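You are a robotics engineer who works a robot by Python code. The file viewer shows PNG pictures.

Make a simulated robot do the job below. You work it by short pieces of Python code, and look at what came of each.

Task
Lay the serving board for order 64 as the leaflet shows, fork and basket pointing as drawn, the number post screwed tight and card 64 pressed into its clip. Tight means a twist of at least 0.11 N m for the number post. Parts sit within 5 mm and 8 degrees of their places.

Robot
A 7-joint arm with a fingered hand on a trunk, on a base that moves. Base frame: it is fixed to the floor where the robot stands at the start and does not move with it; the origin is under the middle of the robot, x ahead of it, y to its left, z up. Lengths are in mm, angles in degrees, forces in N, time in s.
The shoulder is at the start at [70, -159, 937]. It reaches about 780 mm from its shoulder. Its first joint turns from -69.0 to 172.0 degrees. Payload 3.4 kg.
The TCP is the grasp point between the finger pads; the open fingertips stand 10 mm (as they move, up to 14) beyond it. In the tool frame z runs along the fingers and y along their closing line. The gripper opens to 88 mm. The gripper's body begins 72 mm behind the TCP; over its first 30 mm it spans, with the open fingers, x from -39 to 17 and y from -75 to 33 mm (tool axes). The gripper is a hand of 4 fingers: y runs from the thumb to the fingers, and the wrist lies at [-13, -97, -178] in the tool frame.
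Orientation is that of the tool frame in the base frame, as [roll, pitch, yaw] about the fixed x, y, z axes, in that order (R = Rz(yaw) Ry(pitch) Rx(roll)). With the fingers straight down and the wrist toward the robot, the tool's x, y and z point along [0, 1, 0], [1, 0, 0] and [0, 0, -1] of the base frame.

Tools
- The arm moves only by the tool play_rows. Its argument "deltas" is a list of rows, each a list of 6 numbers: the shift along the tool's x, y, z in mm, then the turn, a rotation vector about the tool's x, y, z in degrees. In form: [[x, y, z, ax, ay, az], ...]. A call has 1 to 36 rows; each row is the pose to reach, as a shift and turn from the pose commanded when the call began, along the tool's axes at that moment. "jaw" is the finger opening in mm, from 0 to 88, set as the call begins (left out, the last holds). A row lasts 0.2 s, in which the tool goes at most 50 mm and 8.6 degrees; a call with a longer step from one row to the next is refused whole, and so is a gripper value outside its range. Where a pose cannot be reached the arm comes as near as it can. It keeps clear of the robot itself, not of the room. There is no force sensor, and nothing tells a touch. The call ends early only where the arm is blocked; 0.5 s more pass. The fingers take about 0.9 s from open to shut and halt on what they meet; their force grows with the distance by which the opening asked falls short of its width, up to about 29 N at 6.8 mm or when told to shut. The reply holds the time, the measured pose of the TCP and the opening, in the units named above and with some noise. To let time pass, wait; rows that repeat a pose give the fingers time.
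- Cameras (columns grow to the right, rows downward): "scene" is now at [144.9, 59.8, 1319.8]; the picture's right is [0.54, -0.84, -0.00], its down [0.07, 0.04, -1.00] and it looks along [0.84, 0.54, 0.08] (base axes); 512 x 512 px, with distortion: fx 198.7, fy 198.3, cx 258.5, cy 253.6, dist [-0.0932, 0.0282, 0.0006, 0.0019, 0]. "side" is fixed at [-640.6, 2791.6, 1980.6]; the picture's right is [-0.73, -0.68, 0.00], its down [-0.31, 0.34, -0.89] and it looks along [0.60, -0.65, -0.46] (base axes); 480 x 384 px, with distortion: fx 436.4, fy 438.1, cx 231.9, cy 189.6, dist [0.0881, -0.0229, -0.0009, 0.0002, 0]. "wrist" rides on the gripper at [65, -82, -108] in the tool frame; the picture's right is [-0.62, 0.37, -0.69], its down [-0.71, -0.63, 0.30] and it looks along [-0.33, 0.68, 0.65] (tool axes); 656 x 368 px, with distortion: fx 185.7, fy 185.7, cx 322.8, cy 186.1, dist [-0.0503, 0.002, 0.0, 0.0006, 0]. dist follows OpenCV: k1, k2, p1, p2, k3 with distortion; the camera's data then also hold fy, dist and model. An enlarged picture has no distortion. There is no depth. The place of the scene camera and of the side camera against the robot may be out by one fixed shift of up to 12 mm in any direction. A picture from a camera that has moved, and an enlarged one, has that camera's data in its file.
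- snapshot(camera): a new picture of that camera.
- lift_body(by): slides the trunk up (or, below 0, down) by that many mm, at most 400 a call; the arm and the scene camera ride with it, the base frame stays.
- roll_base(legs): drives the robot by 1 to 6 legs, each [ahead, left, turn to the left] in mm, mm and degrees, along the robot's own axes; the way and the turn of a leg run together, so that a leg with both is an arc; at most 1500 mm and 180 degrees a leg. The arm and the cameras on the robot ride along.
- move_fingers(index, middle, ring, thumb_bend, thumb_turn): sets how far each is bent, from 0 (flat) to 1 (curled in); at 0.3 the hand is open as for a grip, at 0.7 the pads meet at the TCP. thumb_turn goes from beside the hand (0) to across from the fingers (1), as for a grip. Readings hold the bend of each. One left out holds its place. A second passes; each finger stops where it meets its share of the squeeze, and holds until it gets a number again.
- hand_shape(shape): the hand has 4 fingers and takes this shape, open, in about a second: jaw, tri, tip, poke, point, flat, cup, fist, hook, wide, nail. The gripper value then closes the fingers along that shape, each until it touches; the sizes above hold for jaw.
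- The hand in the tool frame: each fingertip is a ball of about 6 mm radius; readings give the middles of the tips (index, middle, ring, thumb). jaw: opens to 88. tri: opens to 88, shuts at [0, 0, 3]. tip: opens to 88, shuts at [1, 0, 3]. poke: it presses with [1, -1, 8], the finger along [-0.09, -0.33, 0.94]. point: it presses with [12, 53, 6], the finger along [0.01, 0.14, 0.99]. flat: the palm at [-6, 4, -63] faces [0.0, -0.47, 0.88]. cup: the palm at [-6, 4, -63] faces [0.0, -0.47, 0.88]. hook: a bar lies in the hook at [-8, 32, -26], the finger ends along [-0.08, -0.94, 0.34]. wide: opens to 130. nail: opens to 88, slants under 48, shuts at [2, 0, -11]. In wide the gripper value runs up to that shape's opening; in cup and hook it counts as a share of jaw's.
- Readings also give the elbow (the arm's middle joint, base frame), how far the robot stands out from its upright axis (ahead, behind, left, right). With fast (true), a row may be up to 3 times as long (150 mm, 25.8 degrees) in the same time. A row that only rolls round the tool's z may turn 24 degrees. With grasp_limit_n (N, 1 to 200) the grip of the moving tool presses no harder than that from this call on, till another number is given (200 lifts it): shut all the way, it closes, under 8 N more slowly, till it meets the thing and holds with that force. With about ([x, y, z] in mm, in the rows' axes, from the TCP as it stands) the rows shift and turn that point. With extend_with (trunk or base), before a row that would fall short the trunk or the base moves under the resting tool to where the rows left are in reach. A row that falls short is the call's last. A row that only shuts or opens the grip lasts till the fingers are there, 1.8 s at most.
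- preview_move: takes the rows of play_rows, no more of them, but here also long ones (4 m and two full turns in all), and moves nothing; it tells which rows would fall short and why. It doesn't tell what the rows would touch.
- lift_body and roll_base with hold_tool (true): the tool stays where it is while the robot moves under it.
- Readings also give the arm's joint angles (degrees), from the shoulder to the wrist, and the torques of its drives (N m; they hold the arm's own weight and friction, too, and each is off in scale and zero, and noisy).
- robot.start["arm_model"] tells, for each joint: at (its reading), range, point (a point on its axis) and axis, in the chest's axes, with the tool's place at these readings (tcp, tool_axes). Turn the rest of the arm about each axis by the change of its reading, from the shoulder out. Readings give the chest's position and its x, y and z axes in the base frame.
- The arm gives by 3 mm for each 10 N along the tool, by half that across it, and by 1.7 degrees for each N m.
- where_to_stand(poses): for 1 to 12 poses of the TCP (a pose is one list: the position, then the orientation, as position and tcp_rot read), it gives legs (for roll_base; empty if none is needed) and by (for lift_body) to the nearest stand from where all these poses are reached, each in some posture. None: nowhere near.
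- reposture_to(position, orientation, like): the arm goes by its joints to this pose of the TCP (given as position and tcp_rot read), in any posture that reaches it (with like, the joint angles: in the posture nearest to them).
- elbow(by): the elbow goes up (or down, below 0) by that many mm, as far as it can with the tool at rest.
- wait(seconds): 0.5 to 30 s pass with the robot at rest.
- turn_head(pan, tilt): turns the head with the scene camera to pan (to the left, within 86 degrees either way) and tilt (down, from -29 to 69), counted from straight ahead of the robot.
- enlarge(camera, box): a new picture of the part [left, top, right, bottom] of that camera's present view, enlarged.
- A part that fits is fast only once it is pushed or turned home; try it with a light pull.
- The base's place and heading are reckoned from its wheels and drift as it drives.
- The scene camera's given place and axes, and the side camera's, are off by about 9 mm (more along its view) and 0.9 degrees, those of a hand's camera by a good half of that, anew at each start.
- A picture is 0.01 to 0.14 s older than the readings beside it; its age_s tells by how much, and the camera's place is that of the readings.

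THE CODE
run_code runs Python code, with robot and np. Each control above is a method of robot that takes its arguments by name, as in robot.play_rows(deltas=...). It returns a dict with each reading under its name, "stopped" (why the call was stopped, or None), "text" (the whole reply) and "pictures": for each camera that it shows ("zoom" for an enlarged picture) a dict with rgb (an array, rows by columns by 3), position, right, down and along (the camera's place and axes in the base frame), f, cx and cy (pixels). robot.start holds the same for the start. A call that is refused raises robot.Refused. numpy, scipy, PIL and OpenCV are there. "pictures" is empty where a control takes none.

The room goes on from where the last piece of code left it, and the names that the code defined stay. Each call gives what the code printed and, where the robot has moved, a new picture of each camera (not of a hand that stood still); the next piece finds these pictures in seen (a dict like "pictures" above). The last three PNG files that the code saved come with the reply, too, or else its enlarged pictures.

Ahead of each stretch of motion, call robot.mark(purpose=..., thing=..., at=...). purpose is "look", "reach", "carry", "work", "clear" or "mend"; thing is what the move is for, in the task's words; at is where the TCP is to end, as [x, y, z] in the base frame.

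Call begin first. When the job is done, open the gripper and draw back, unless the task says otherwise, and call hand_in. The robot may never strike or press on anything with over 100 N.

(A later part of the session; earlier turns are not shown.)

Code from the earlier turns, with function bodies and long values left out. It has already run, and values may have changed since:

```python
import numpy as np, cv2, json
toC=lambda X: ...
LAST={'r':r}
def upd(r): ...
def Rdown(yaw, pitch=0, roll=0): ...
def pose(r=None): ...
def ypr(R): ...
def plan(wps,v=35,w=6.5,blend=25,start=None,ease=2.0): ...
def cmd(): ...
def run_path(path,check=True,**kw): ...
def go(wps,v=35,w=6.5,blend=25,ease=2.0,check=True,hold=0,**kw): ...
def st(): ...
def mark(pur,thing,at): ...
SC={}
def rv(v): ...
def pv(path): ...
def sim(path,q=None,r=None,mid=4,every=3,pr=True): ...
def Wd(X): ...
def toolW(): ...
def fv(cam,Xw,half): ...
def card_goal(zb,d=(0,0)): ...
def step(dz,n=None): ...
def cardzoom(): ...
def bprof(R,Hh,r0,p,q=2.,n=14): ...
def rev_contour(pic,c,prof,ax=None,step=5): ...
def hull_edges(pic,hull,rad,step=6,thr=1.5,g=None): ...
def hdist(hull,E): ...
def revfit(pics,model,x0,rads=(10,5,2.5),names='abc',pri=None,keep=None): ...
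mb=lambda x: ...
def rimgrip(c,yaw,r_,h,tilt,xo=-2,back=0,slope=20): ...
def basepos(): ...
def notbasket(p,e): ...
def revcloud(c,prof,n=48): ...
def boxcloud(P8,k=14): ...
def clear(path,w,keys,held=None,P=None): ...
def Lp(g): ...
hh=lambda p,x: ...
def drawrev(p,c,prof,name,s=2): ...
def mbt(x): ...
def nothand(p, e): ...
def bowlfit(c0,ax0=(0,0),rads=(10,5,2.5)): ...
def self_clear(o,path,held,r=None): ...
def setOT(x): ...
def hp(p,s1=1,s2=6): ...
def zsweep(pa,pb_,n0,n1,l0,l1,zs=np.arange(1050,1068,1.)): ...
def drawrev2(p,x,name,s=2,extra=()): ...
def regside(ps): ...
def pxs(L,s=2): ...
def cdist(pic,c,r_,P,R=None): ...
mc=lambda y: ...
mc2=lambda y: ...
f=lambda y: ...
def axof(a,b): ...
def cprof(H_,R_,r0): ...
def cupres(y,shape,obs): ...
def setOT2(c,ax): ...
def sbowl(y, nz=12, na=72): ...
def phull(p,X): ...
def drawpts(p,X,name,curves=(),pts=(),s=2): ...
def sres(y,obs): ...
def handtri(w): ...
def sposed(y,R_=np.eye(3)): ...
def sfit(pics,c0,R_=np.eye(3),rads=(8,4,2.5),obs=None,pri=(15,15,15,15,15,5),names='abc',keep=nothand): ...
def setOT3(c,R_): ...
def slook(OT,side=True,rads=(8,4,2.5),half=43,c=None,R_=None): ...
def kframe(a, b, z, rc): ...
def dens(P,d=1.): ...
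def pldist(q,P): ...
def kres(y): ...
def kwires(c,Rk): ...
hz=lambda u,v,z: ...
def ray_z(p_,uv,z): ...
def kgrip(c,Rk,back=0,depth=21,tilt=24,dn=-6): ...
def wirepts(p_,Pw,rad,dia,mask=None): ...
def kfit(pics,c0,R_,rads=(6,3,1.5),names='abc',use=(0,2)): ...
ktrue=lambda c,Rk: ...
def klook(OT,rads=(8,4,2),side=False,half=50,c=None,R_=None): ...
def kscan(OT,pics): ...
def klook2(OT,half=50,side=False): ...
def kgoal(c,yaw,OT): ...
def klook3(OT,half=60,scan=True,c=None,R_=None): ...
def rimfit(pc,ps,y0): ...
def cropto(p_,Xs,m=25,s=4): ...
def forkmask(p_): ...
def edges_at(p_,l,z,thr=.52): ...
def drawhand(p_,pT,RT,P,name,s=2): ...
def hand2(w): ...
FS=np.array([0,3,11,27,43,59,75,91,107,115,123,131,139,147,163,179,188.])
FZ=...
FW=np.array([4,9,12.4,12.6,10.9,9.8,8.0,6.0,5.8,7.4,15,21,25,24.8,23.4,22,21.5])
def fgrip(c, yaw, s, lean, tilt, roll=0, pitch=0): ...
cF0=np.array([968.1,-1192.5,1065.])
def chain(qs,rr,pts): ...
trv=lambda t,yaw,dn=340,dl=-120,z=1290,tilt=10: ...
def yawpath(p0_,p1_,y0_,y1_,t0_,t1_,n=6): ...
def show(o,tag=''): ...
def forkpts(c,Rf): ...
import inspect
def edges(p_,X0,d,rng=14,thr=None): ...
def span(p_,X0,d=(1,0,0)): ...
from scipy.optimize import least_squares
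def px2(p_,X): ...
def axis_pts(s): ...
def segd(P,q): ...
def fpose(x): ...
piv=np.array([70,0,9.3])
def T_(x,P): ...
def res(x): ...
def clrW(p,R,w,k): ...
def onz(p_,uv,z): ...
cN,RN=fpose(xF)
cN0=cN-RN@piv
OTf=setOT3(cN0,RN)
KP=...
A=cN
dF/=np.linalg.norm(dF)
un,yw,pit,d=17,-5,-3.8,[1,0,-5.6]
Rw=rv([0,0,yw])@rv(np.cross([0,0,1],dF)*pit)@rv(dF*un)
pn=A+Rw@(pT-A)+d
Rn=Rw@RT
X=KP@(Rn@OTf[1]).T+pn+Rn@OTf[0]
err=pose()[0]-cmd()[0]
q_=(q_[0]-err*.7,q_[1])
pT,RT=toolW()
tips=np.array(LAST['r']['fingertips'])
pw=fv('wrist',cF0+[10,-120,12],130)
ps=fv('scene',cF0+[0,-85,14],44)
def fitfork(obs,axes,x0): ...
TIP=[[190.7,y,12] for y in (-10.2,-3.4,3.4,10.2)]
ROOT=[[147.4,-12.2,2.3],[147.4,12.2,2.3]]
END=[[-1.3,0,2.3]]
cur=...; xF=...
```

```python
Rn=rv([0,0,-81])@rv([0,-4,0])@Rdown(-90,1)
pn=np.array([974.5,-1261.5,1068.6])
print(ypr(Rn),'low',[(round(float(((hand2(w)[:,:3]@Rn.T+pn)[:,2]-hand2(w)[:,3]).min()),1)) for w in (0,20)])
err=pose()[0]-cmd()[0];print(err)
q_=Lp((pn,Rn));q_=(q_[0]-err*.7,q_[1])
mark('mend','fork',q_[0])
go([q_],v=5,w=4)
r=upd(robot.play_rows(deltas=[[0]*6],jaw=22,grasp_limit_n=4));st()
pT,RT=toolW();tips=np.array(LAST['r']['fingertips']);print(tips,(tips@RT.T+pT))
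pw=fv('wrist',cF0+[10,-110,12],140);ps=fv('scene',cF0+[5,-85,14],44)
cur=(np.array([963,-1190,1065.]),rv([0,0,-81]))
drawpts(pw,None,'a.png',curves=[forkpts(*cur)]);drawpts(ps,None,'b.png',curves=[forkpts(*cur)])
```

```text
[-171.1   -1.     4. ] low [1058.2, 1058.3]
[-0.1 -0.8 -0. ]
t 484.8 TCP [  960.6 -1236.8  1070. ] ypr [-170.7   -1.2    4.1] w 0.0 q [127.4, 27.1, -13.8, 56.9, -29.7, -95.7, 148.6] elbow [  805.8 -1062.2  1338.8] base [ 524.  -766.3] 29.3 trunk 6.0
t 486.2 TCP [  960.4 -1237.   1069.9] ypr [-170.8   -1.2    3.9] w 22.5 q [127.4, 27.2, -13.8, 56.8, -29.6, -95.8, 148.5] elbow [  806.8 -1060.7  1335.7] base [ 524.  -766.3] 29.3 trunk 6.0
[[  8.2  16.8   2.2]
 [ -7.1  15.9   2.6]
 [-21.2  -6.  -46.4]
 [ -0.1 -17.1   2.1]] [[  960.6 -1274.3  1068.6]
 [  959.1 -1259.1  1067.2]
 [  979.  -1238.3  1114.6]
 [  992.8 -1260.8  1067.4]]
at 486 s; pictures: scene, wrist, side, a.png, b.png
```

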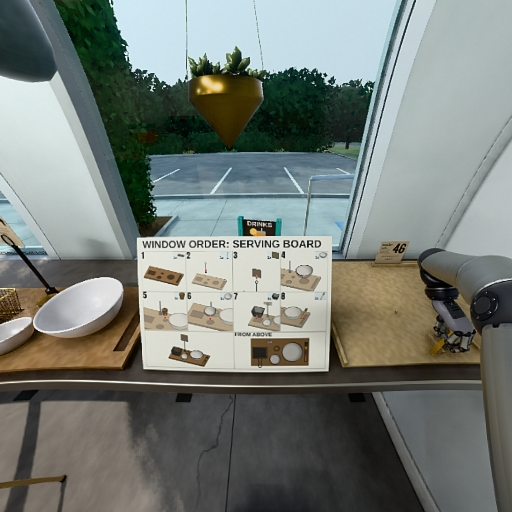

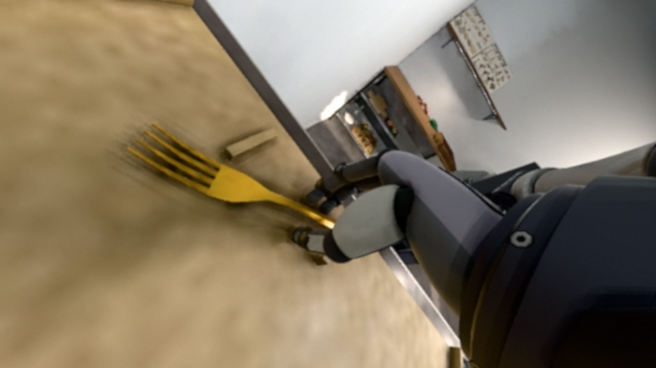

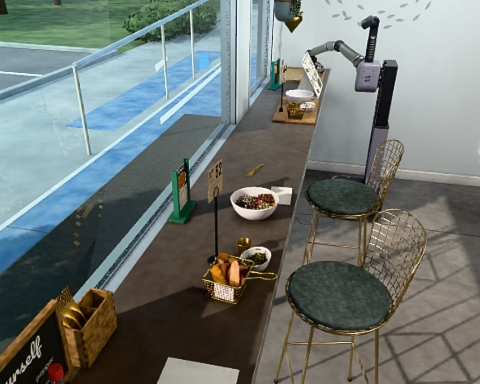

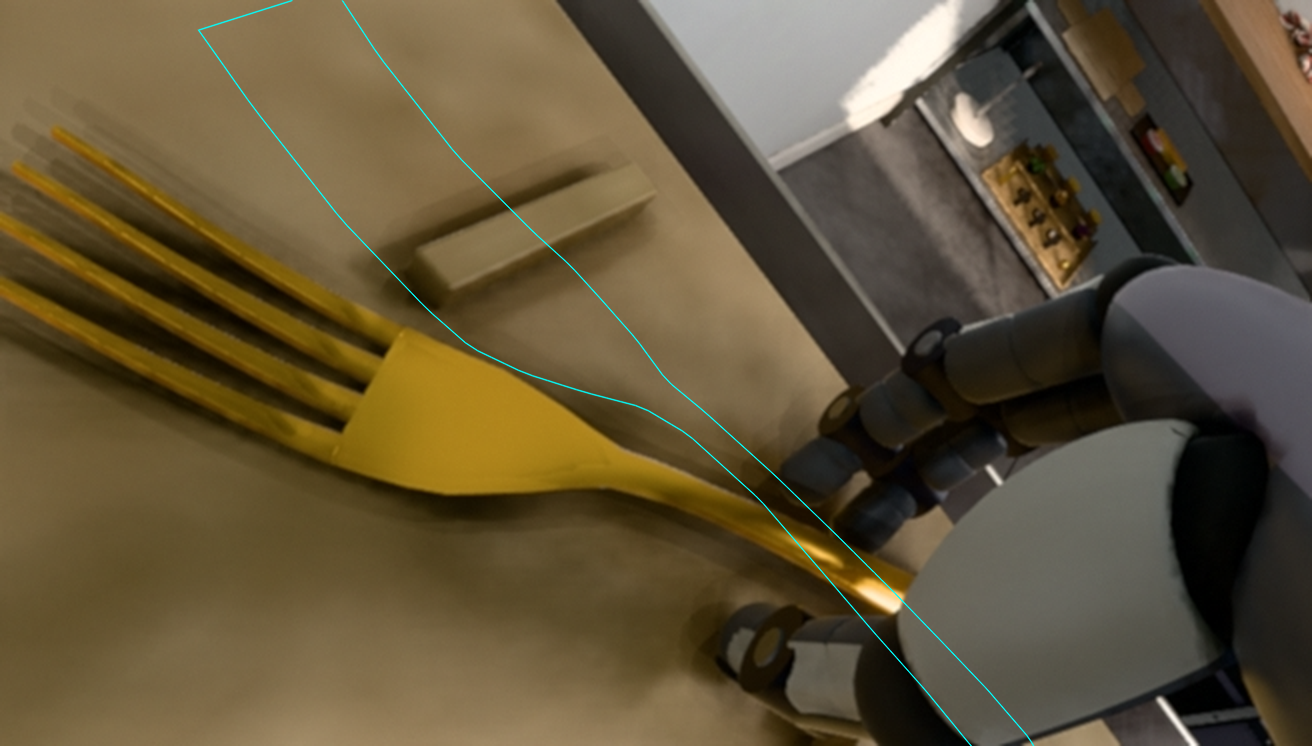

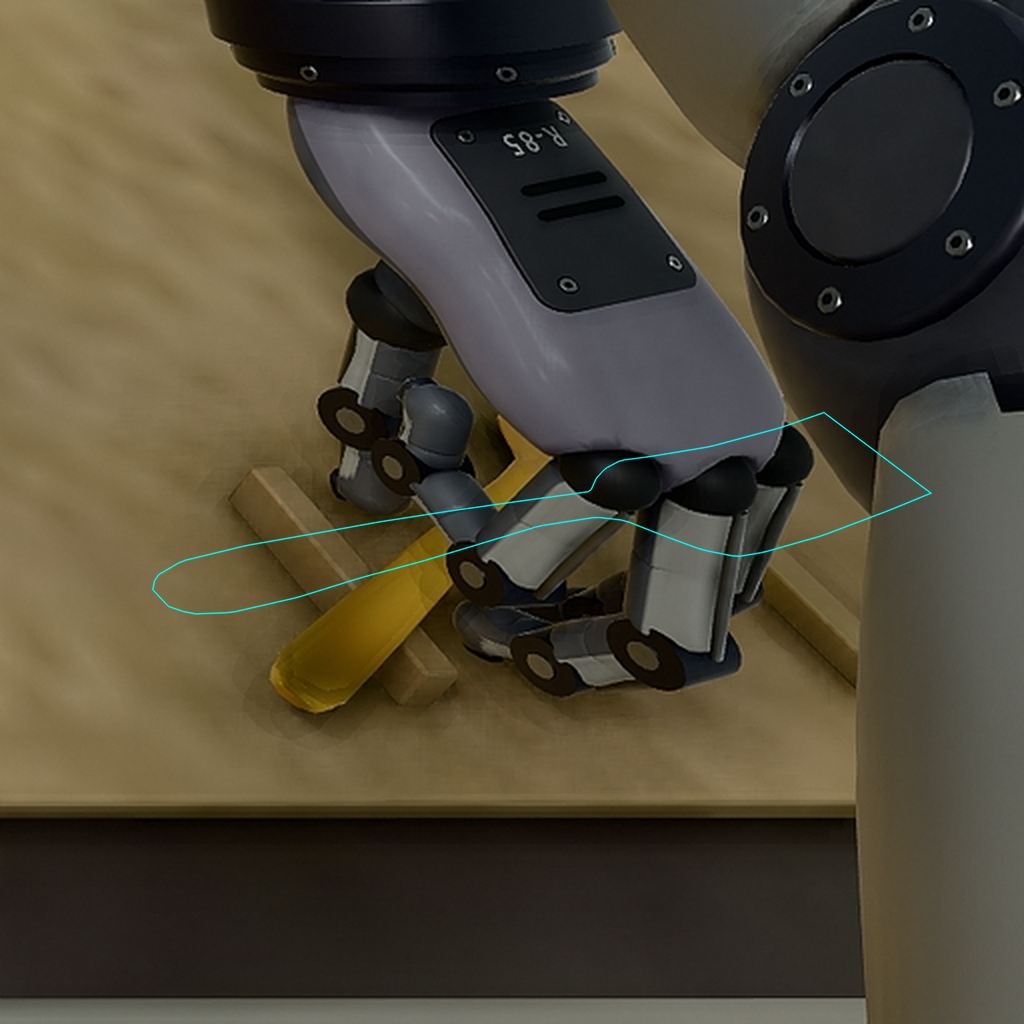

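```python
pw=fv('wrist',[1005,-1305,1064],140);ps=fv('scene',[965,-1250,1070],28);pw2=fv('wrist',[985,-1275,1070],50)
drawpts(pw,None,'a.png');drawpts(ps,None,'b.png');drawpts(pw2,None,'c.png')
```

```text
at 486 s; pictures: a.png, b.png, c.png
```

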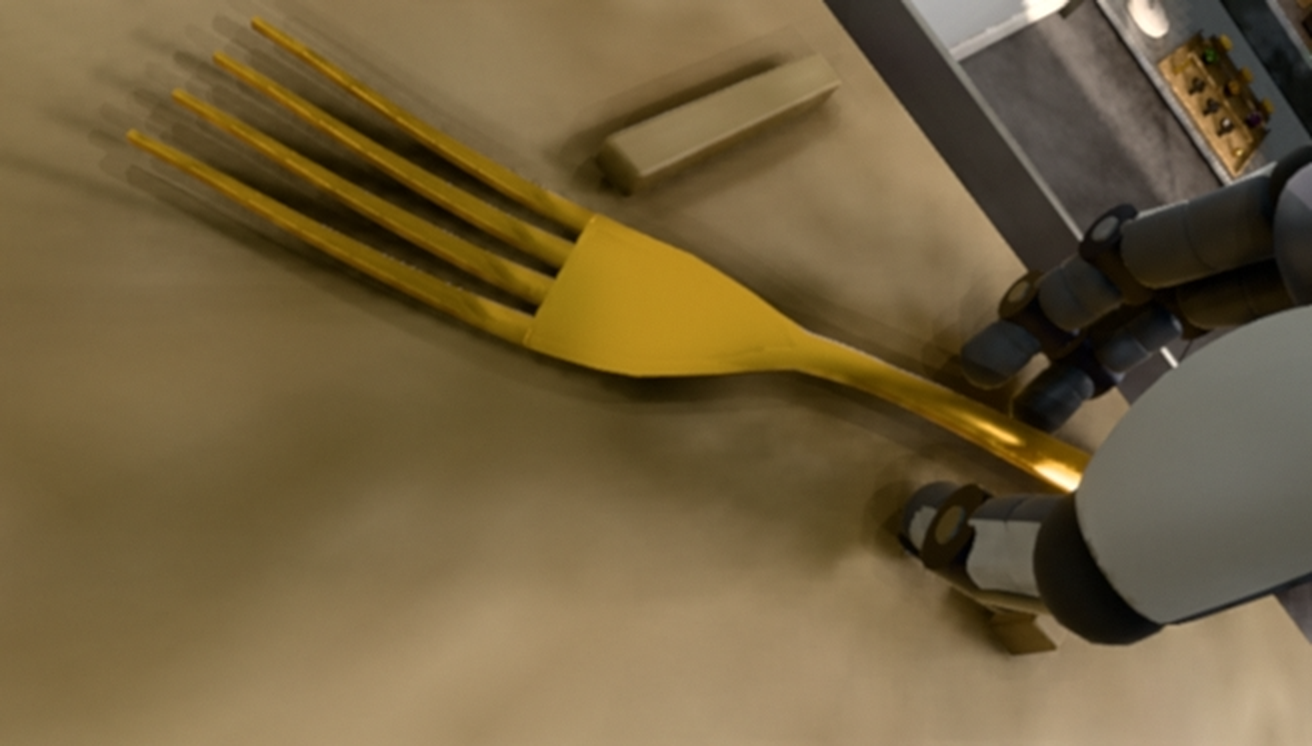

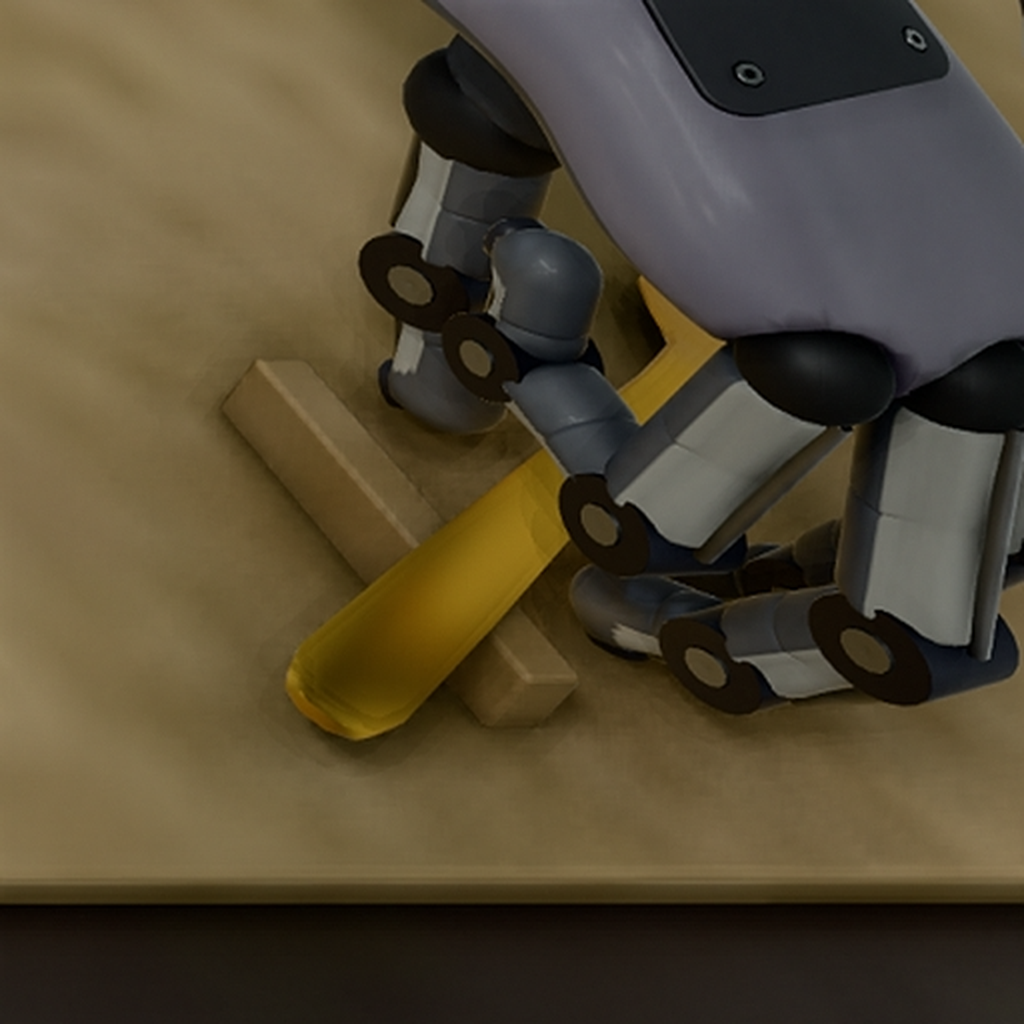

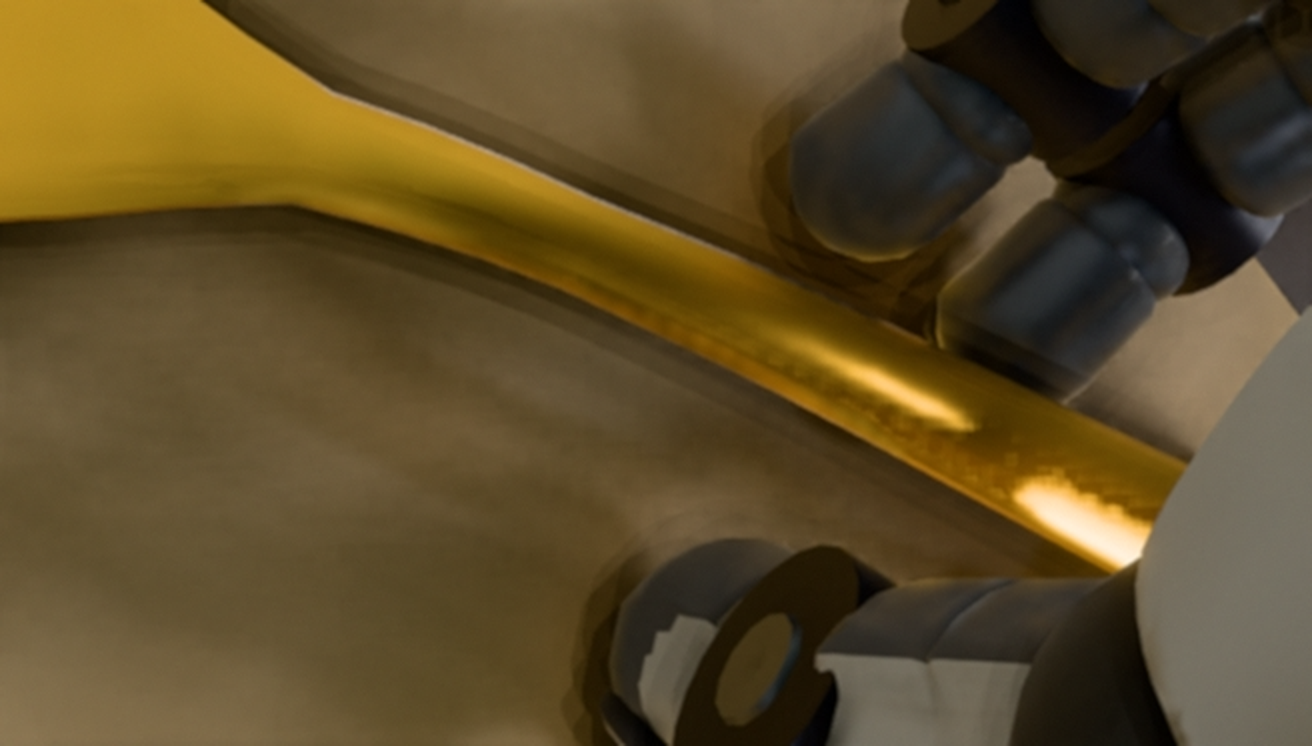

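```python
xF,cur=fitfork([(pw,TIP,[(253,21),(215,57),(174,93),(128,134)]),(pw,ROOT,[(596,215),(527,343)]),(ps,END,[(312,718)])],
  [(pw2,(40,125),[(312,150),(500,213),(700,302),(900,392),(1100,490)]),(ps,(0,125),[(420,618),(490,552),(545,497),(665,385)])],[970,-1261,1072,-58,4,0])
drawpts(pw,None,'a.png',curves=[forkpts(*cur)]);drawpts(ps,None,'b.png',curves=[forkpts(*cur)],pts=[tips@RT.T+pT]);drawpts(pw2,None,'c.png',curves=[forkpts(*cur)],pts=[tips@RT.T+pT])
```

```text
[  972.2 -1260.9  1071.2   -61.8     4.5     1. ] [-1.  2. -1.  1. -2.  2. -1.  1.  4. -1. -0. -1. -3.  1.  2. -1.  5. -1.
 -1. -2. -1.  2.  3.]
0 [  939.  -1198.9  1069.7] [-69.4  26.3  -4. ]
42 [  959.  -1236.1  1071.3] [-29.4  12.5  -3.2]
70 [  972.2 -1260.9  1071.4] [-2.9  3.3 -1.6]
90 [  981.7 -1278.6  1071.3] [16.  -3.2 -0.4]
145 [ 1007.4 -1326.2  1057.4] [ 65.9 -21.5  16.6]
190 [ 1028.8 -1366.5  1063.5] [109.4 -36.2  13.1]
at 486 s; pictures: a.png, b.png, c.png
```

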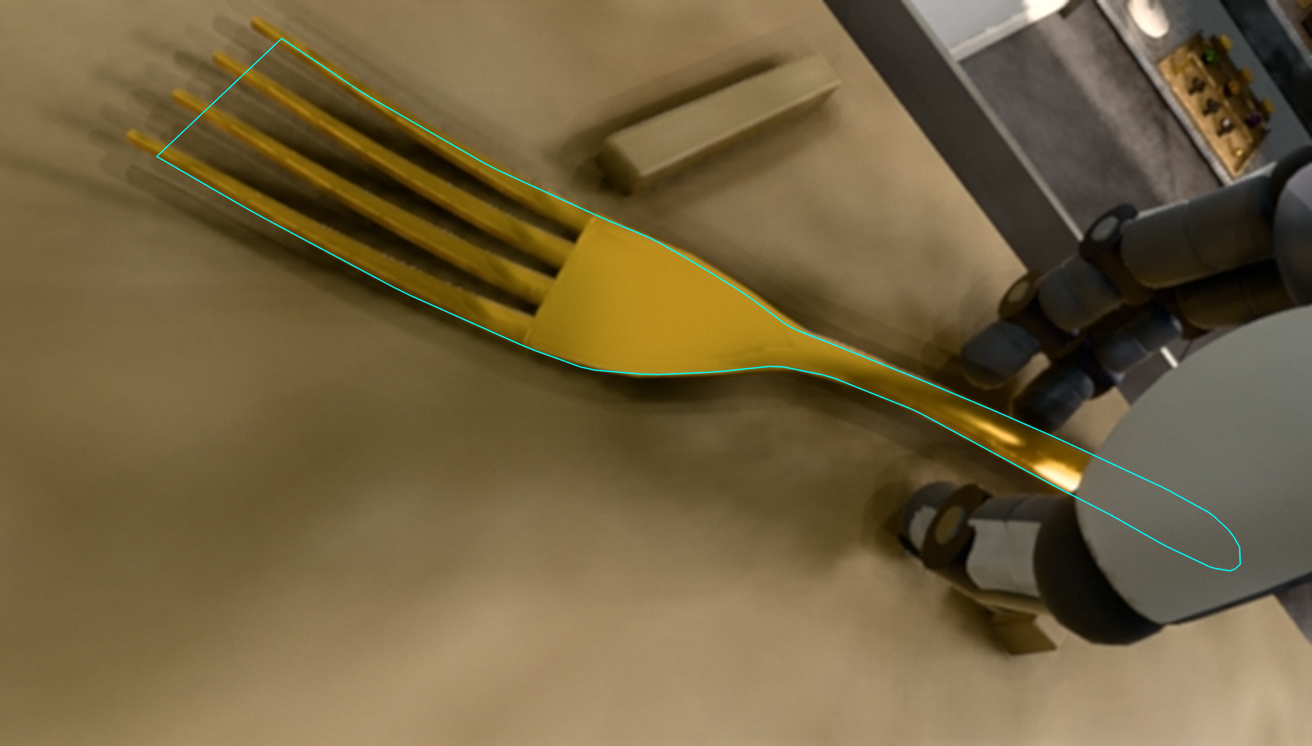

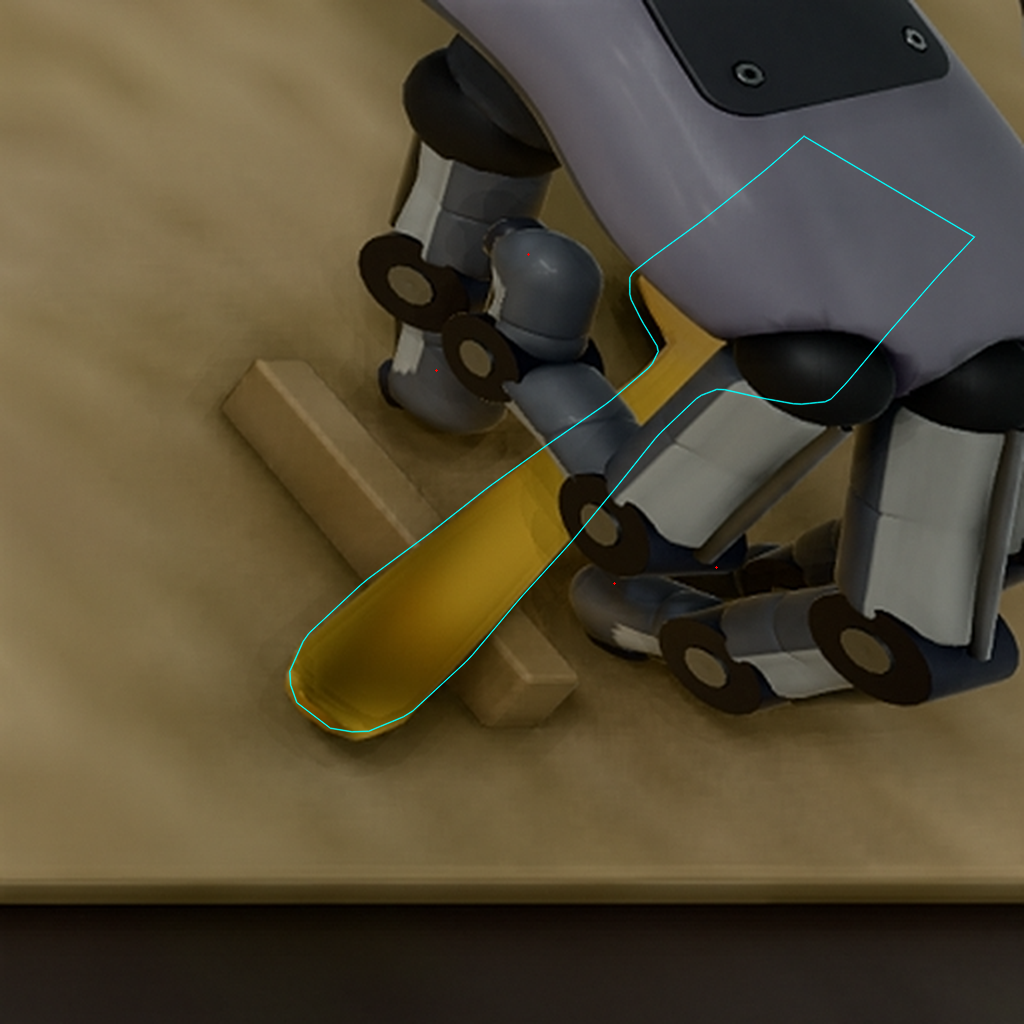

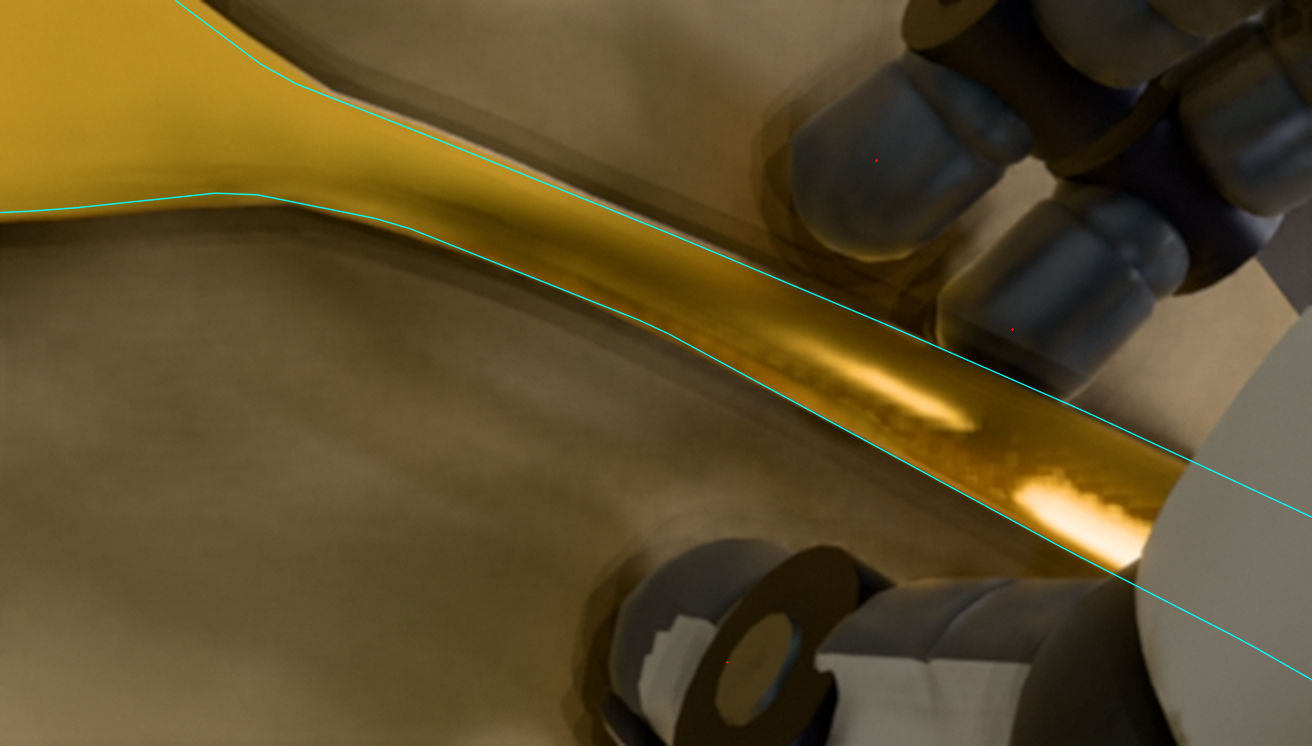

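```python
cC,RCf=cur
def neckgrip(c,Rf,s,tilt,dz=0,lean=0):
    Rh=Rf@rv([0,-lean,0])@Rdown(-90,-tilt);return c+Rf@[s,0,np.interp(s,FS,FZ)]-Rh@[0,0,2.4]+[0,0,dz],Rh
RCl=rv([0,0,xF[3]])@rv([0,xF[4],0])
gn=neckgrip(cC,RCl,92,0,dz=-0.7);print(gn[0],ypr(gn[1]))
err=pose()[0]-cmd()[0];print(err)
q_=Lp(gn);q_=(q_[0]-err*.6,q_[1])
pa=plan([q_],v=7,w=5,start=cmd())
ax_=axis_pts(np.linspace(0,190,191))@RCf.T+cC;hw=np.interp(np.linspace(0,190,191),FS,FW)/2
for p_,R_ in pa:
    X=tips[[0,1,3]]@(rv([0,0,SC[13][2]])@R_).T+Wd(p_+err*.8);print((np.linalg.norm(X[:,None]-ax_[None],axis=2)-hw-6.5).min(1))
print(pv(pa)[:80]);show(sim(pa,pr=False))
mark('reach','fork',q_[0])
run_path(pa);st()
pT,RT=toolW();tips=np.array(LAST['r']['fingertips']);X=tips@RT.T+pT;print('tips in fork frame',((X-cC)@RCf)[[0,1,3]])
pw=fv('wrist',[1005,-1305,1064],140);ps=fv('scene',[975,-1265,1070],30);pw2=fv('wrist',[984,-1280,1070],50)
drawpts(pw,None,'a.png',curves=[forkpts(*cur)]);drawpts(ps,None,'b.png',curves=[forkpts(*cur)],pts=[X]);drawpts(pw2,None,'c.png',curves=[forkpts(*cur)],pts=[X])
```

```text
[  982.9 -1280.4  1072.8] [-151.8    0.    -4.5]
[ 1.4 -2.5  1.3]
[6.4 0.6 8.4]
[6.7 1.4 8.4]
[7.1 2.4 8.3]
[7.3 3.5 8.2]
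[7.3 4.7 8.1]
[7.2 5.6 7.9]
[7.2 5.9 7.8]
every row is in reach
 n 7 end [126.  26. -18.  54. -29. -92. 124.] err 0 margin [ 43.  49. 129.  52. 135.  20.  25.]
t 488.2 TCP [  967.7 -1254.4  1072.5] ypr [-151.3    0.1   -4.5] w 22.7 q [126.8, 29.5, -12.2, 53.2, -35.4, -93.8, 126.5] elbow [  805.6 -1071.3  1332.9] base [ 524.  -766.3] 29.3 trunk 6.0
tips in fork frame [[100.9 -16.5  10.4]
 [ 85.6 -15.7  10. ]
 [ 92.4  17.3  10. ]]
at 488 s; pictures: scene, wrist, side, a.png, b.png, c.png
```

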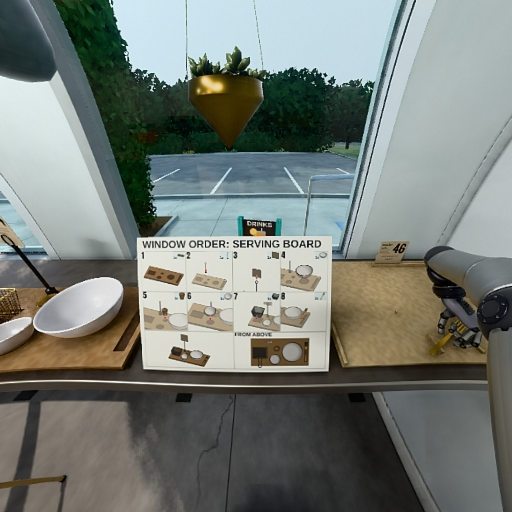

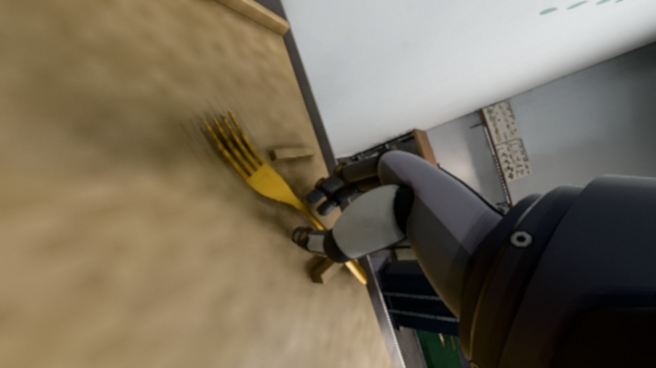

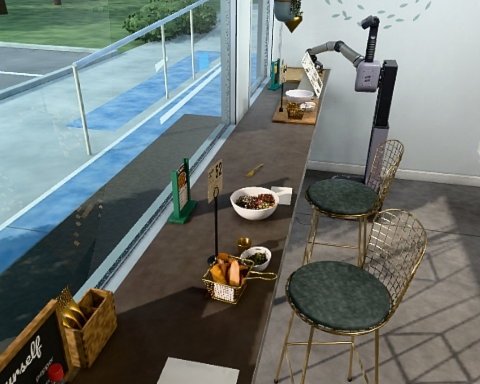

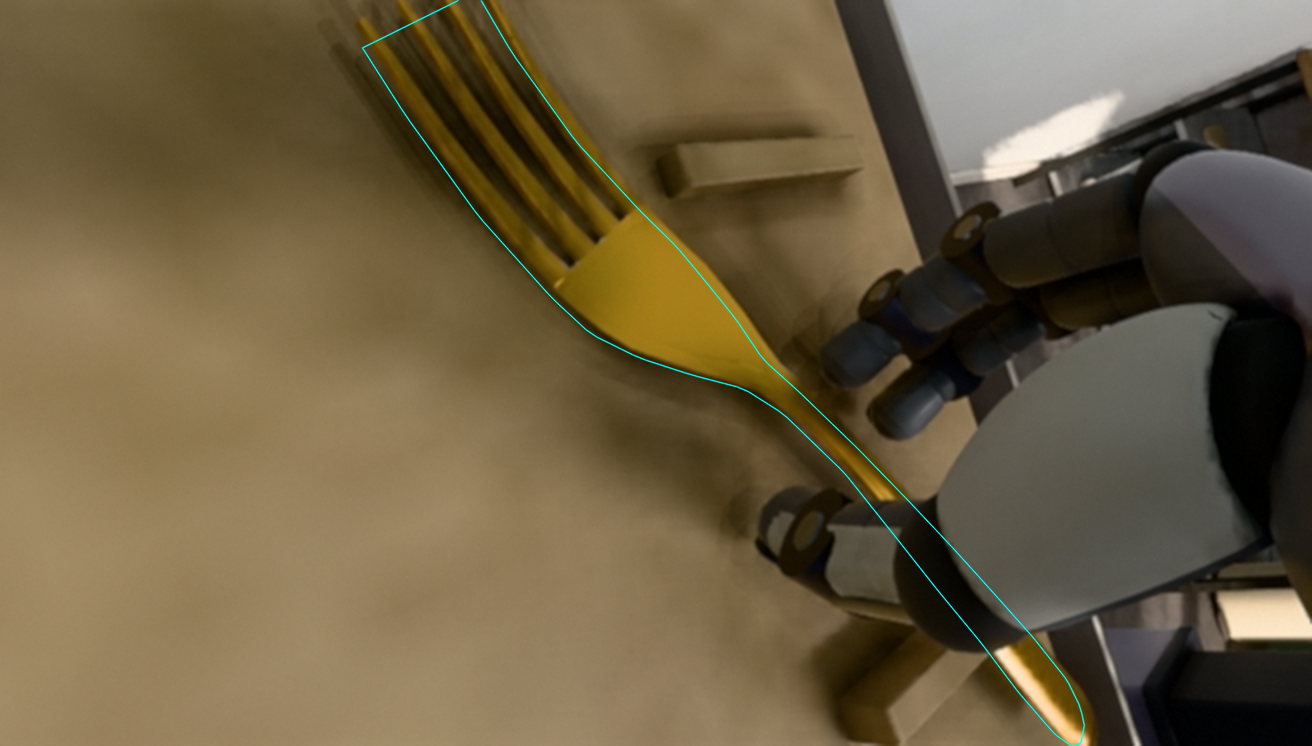

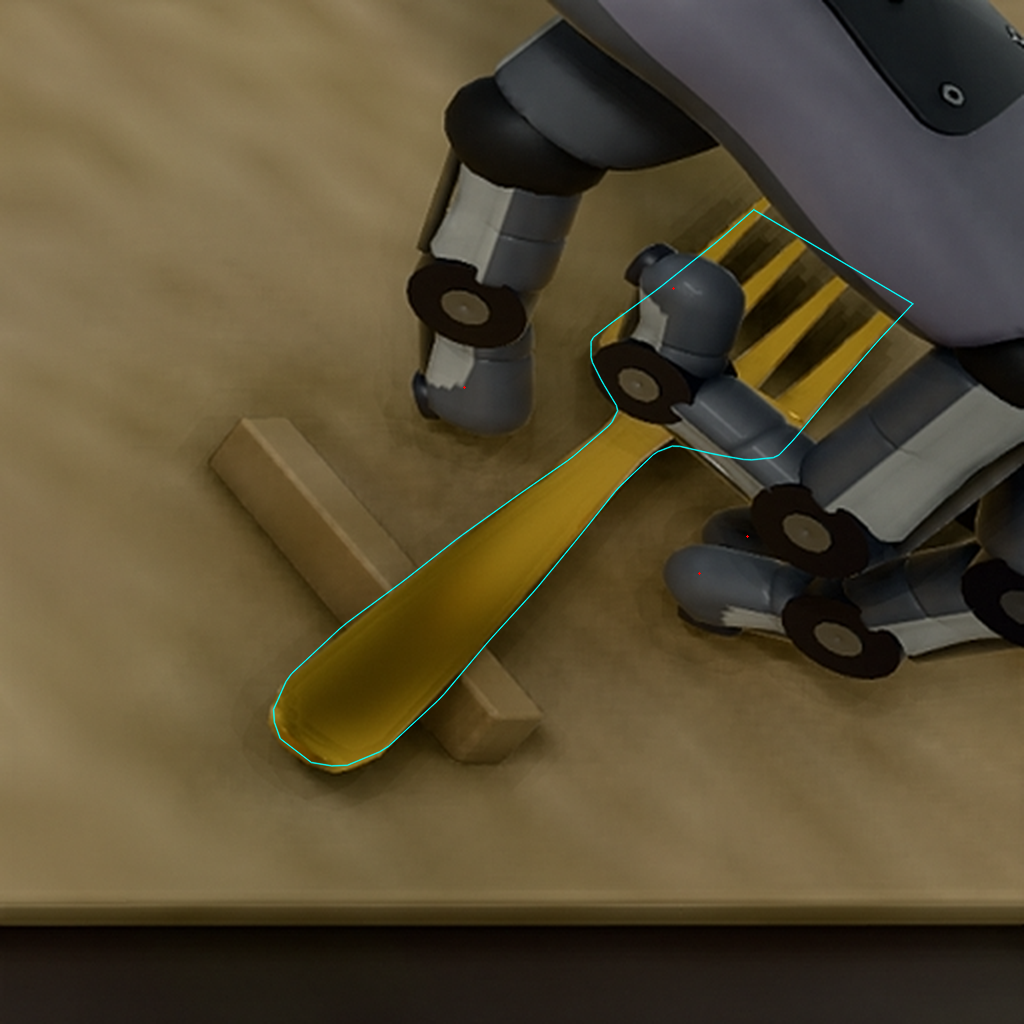

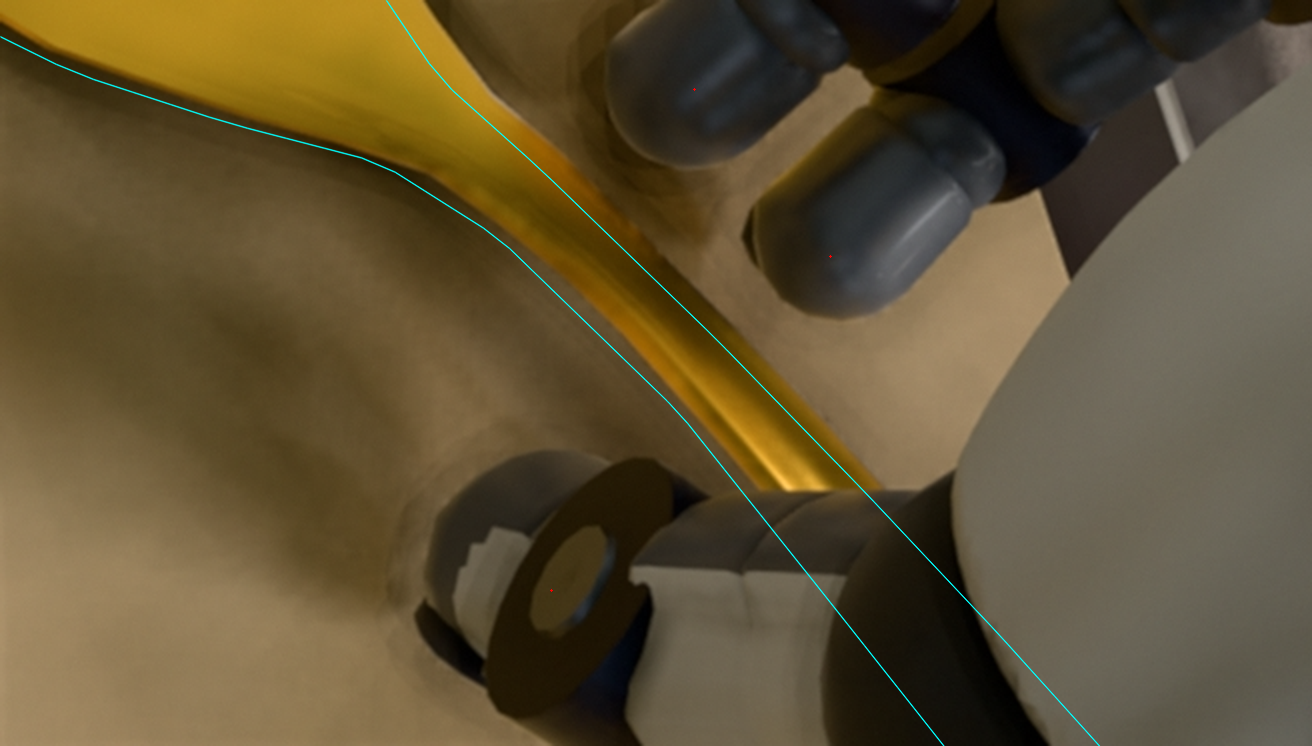

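```python
r=upd(robot.play_rows(deltas=[[0]*6],jaw=4.5,grasp_limit_n=4.5));st()
print(r['width'],r['bend'])
pT,RT=toolW();tips=np.array(LAST['r']['fingertips']);X=tips@RT.T+pT;print(tips,'tips in fork frame',((X-cC)@RCf)[[0,1,3]])
pw=fv('wrist',[1005,-1305,1064],140);ps=fv('scene',[975,-1265,1070],30);pw2=fv('wrist',[984,-1280,1070],40)
drawpts(pw,None,'a.png',curves=[forkpts(*cur)]);drawpts(ps,None,'b.png',curves=[forkpts(*cur)],pts=[X]);drawpts(pw2,None,'c.png',curves=[forkpts(*cur)],pts=[X])
```

```text
t 490.1 TCP [  967.3 -1254.4  1072.3] ypr [-151.4    0.1   -4.5] w 5.6 q [126.8, 29.5, -12.2, 53.4, -35.4, -93.7, 126.5] elbow [  805.6 -1071.3  1332.9] base [ 524.  -766.3] 29.3 trunk 6.0
5.6 [0.7, 0.71, 0.98, 0.67, 1.0]
[[  7.2   5.    3.2]
 [ -6.9   5.8   2.2]
 [-21.1  -5.5 -51.4]
 [ -0.2  -6.1   0.7]] tips in fork frame [[99.7 -5.1  9. ]
 [85.6 -5.9 10. ]
 [92.2  6.  11.4]]
at 490 s; pictures: scene, wrist, side, a.png, b.png, c.png
```

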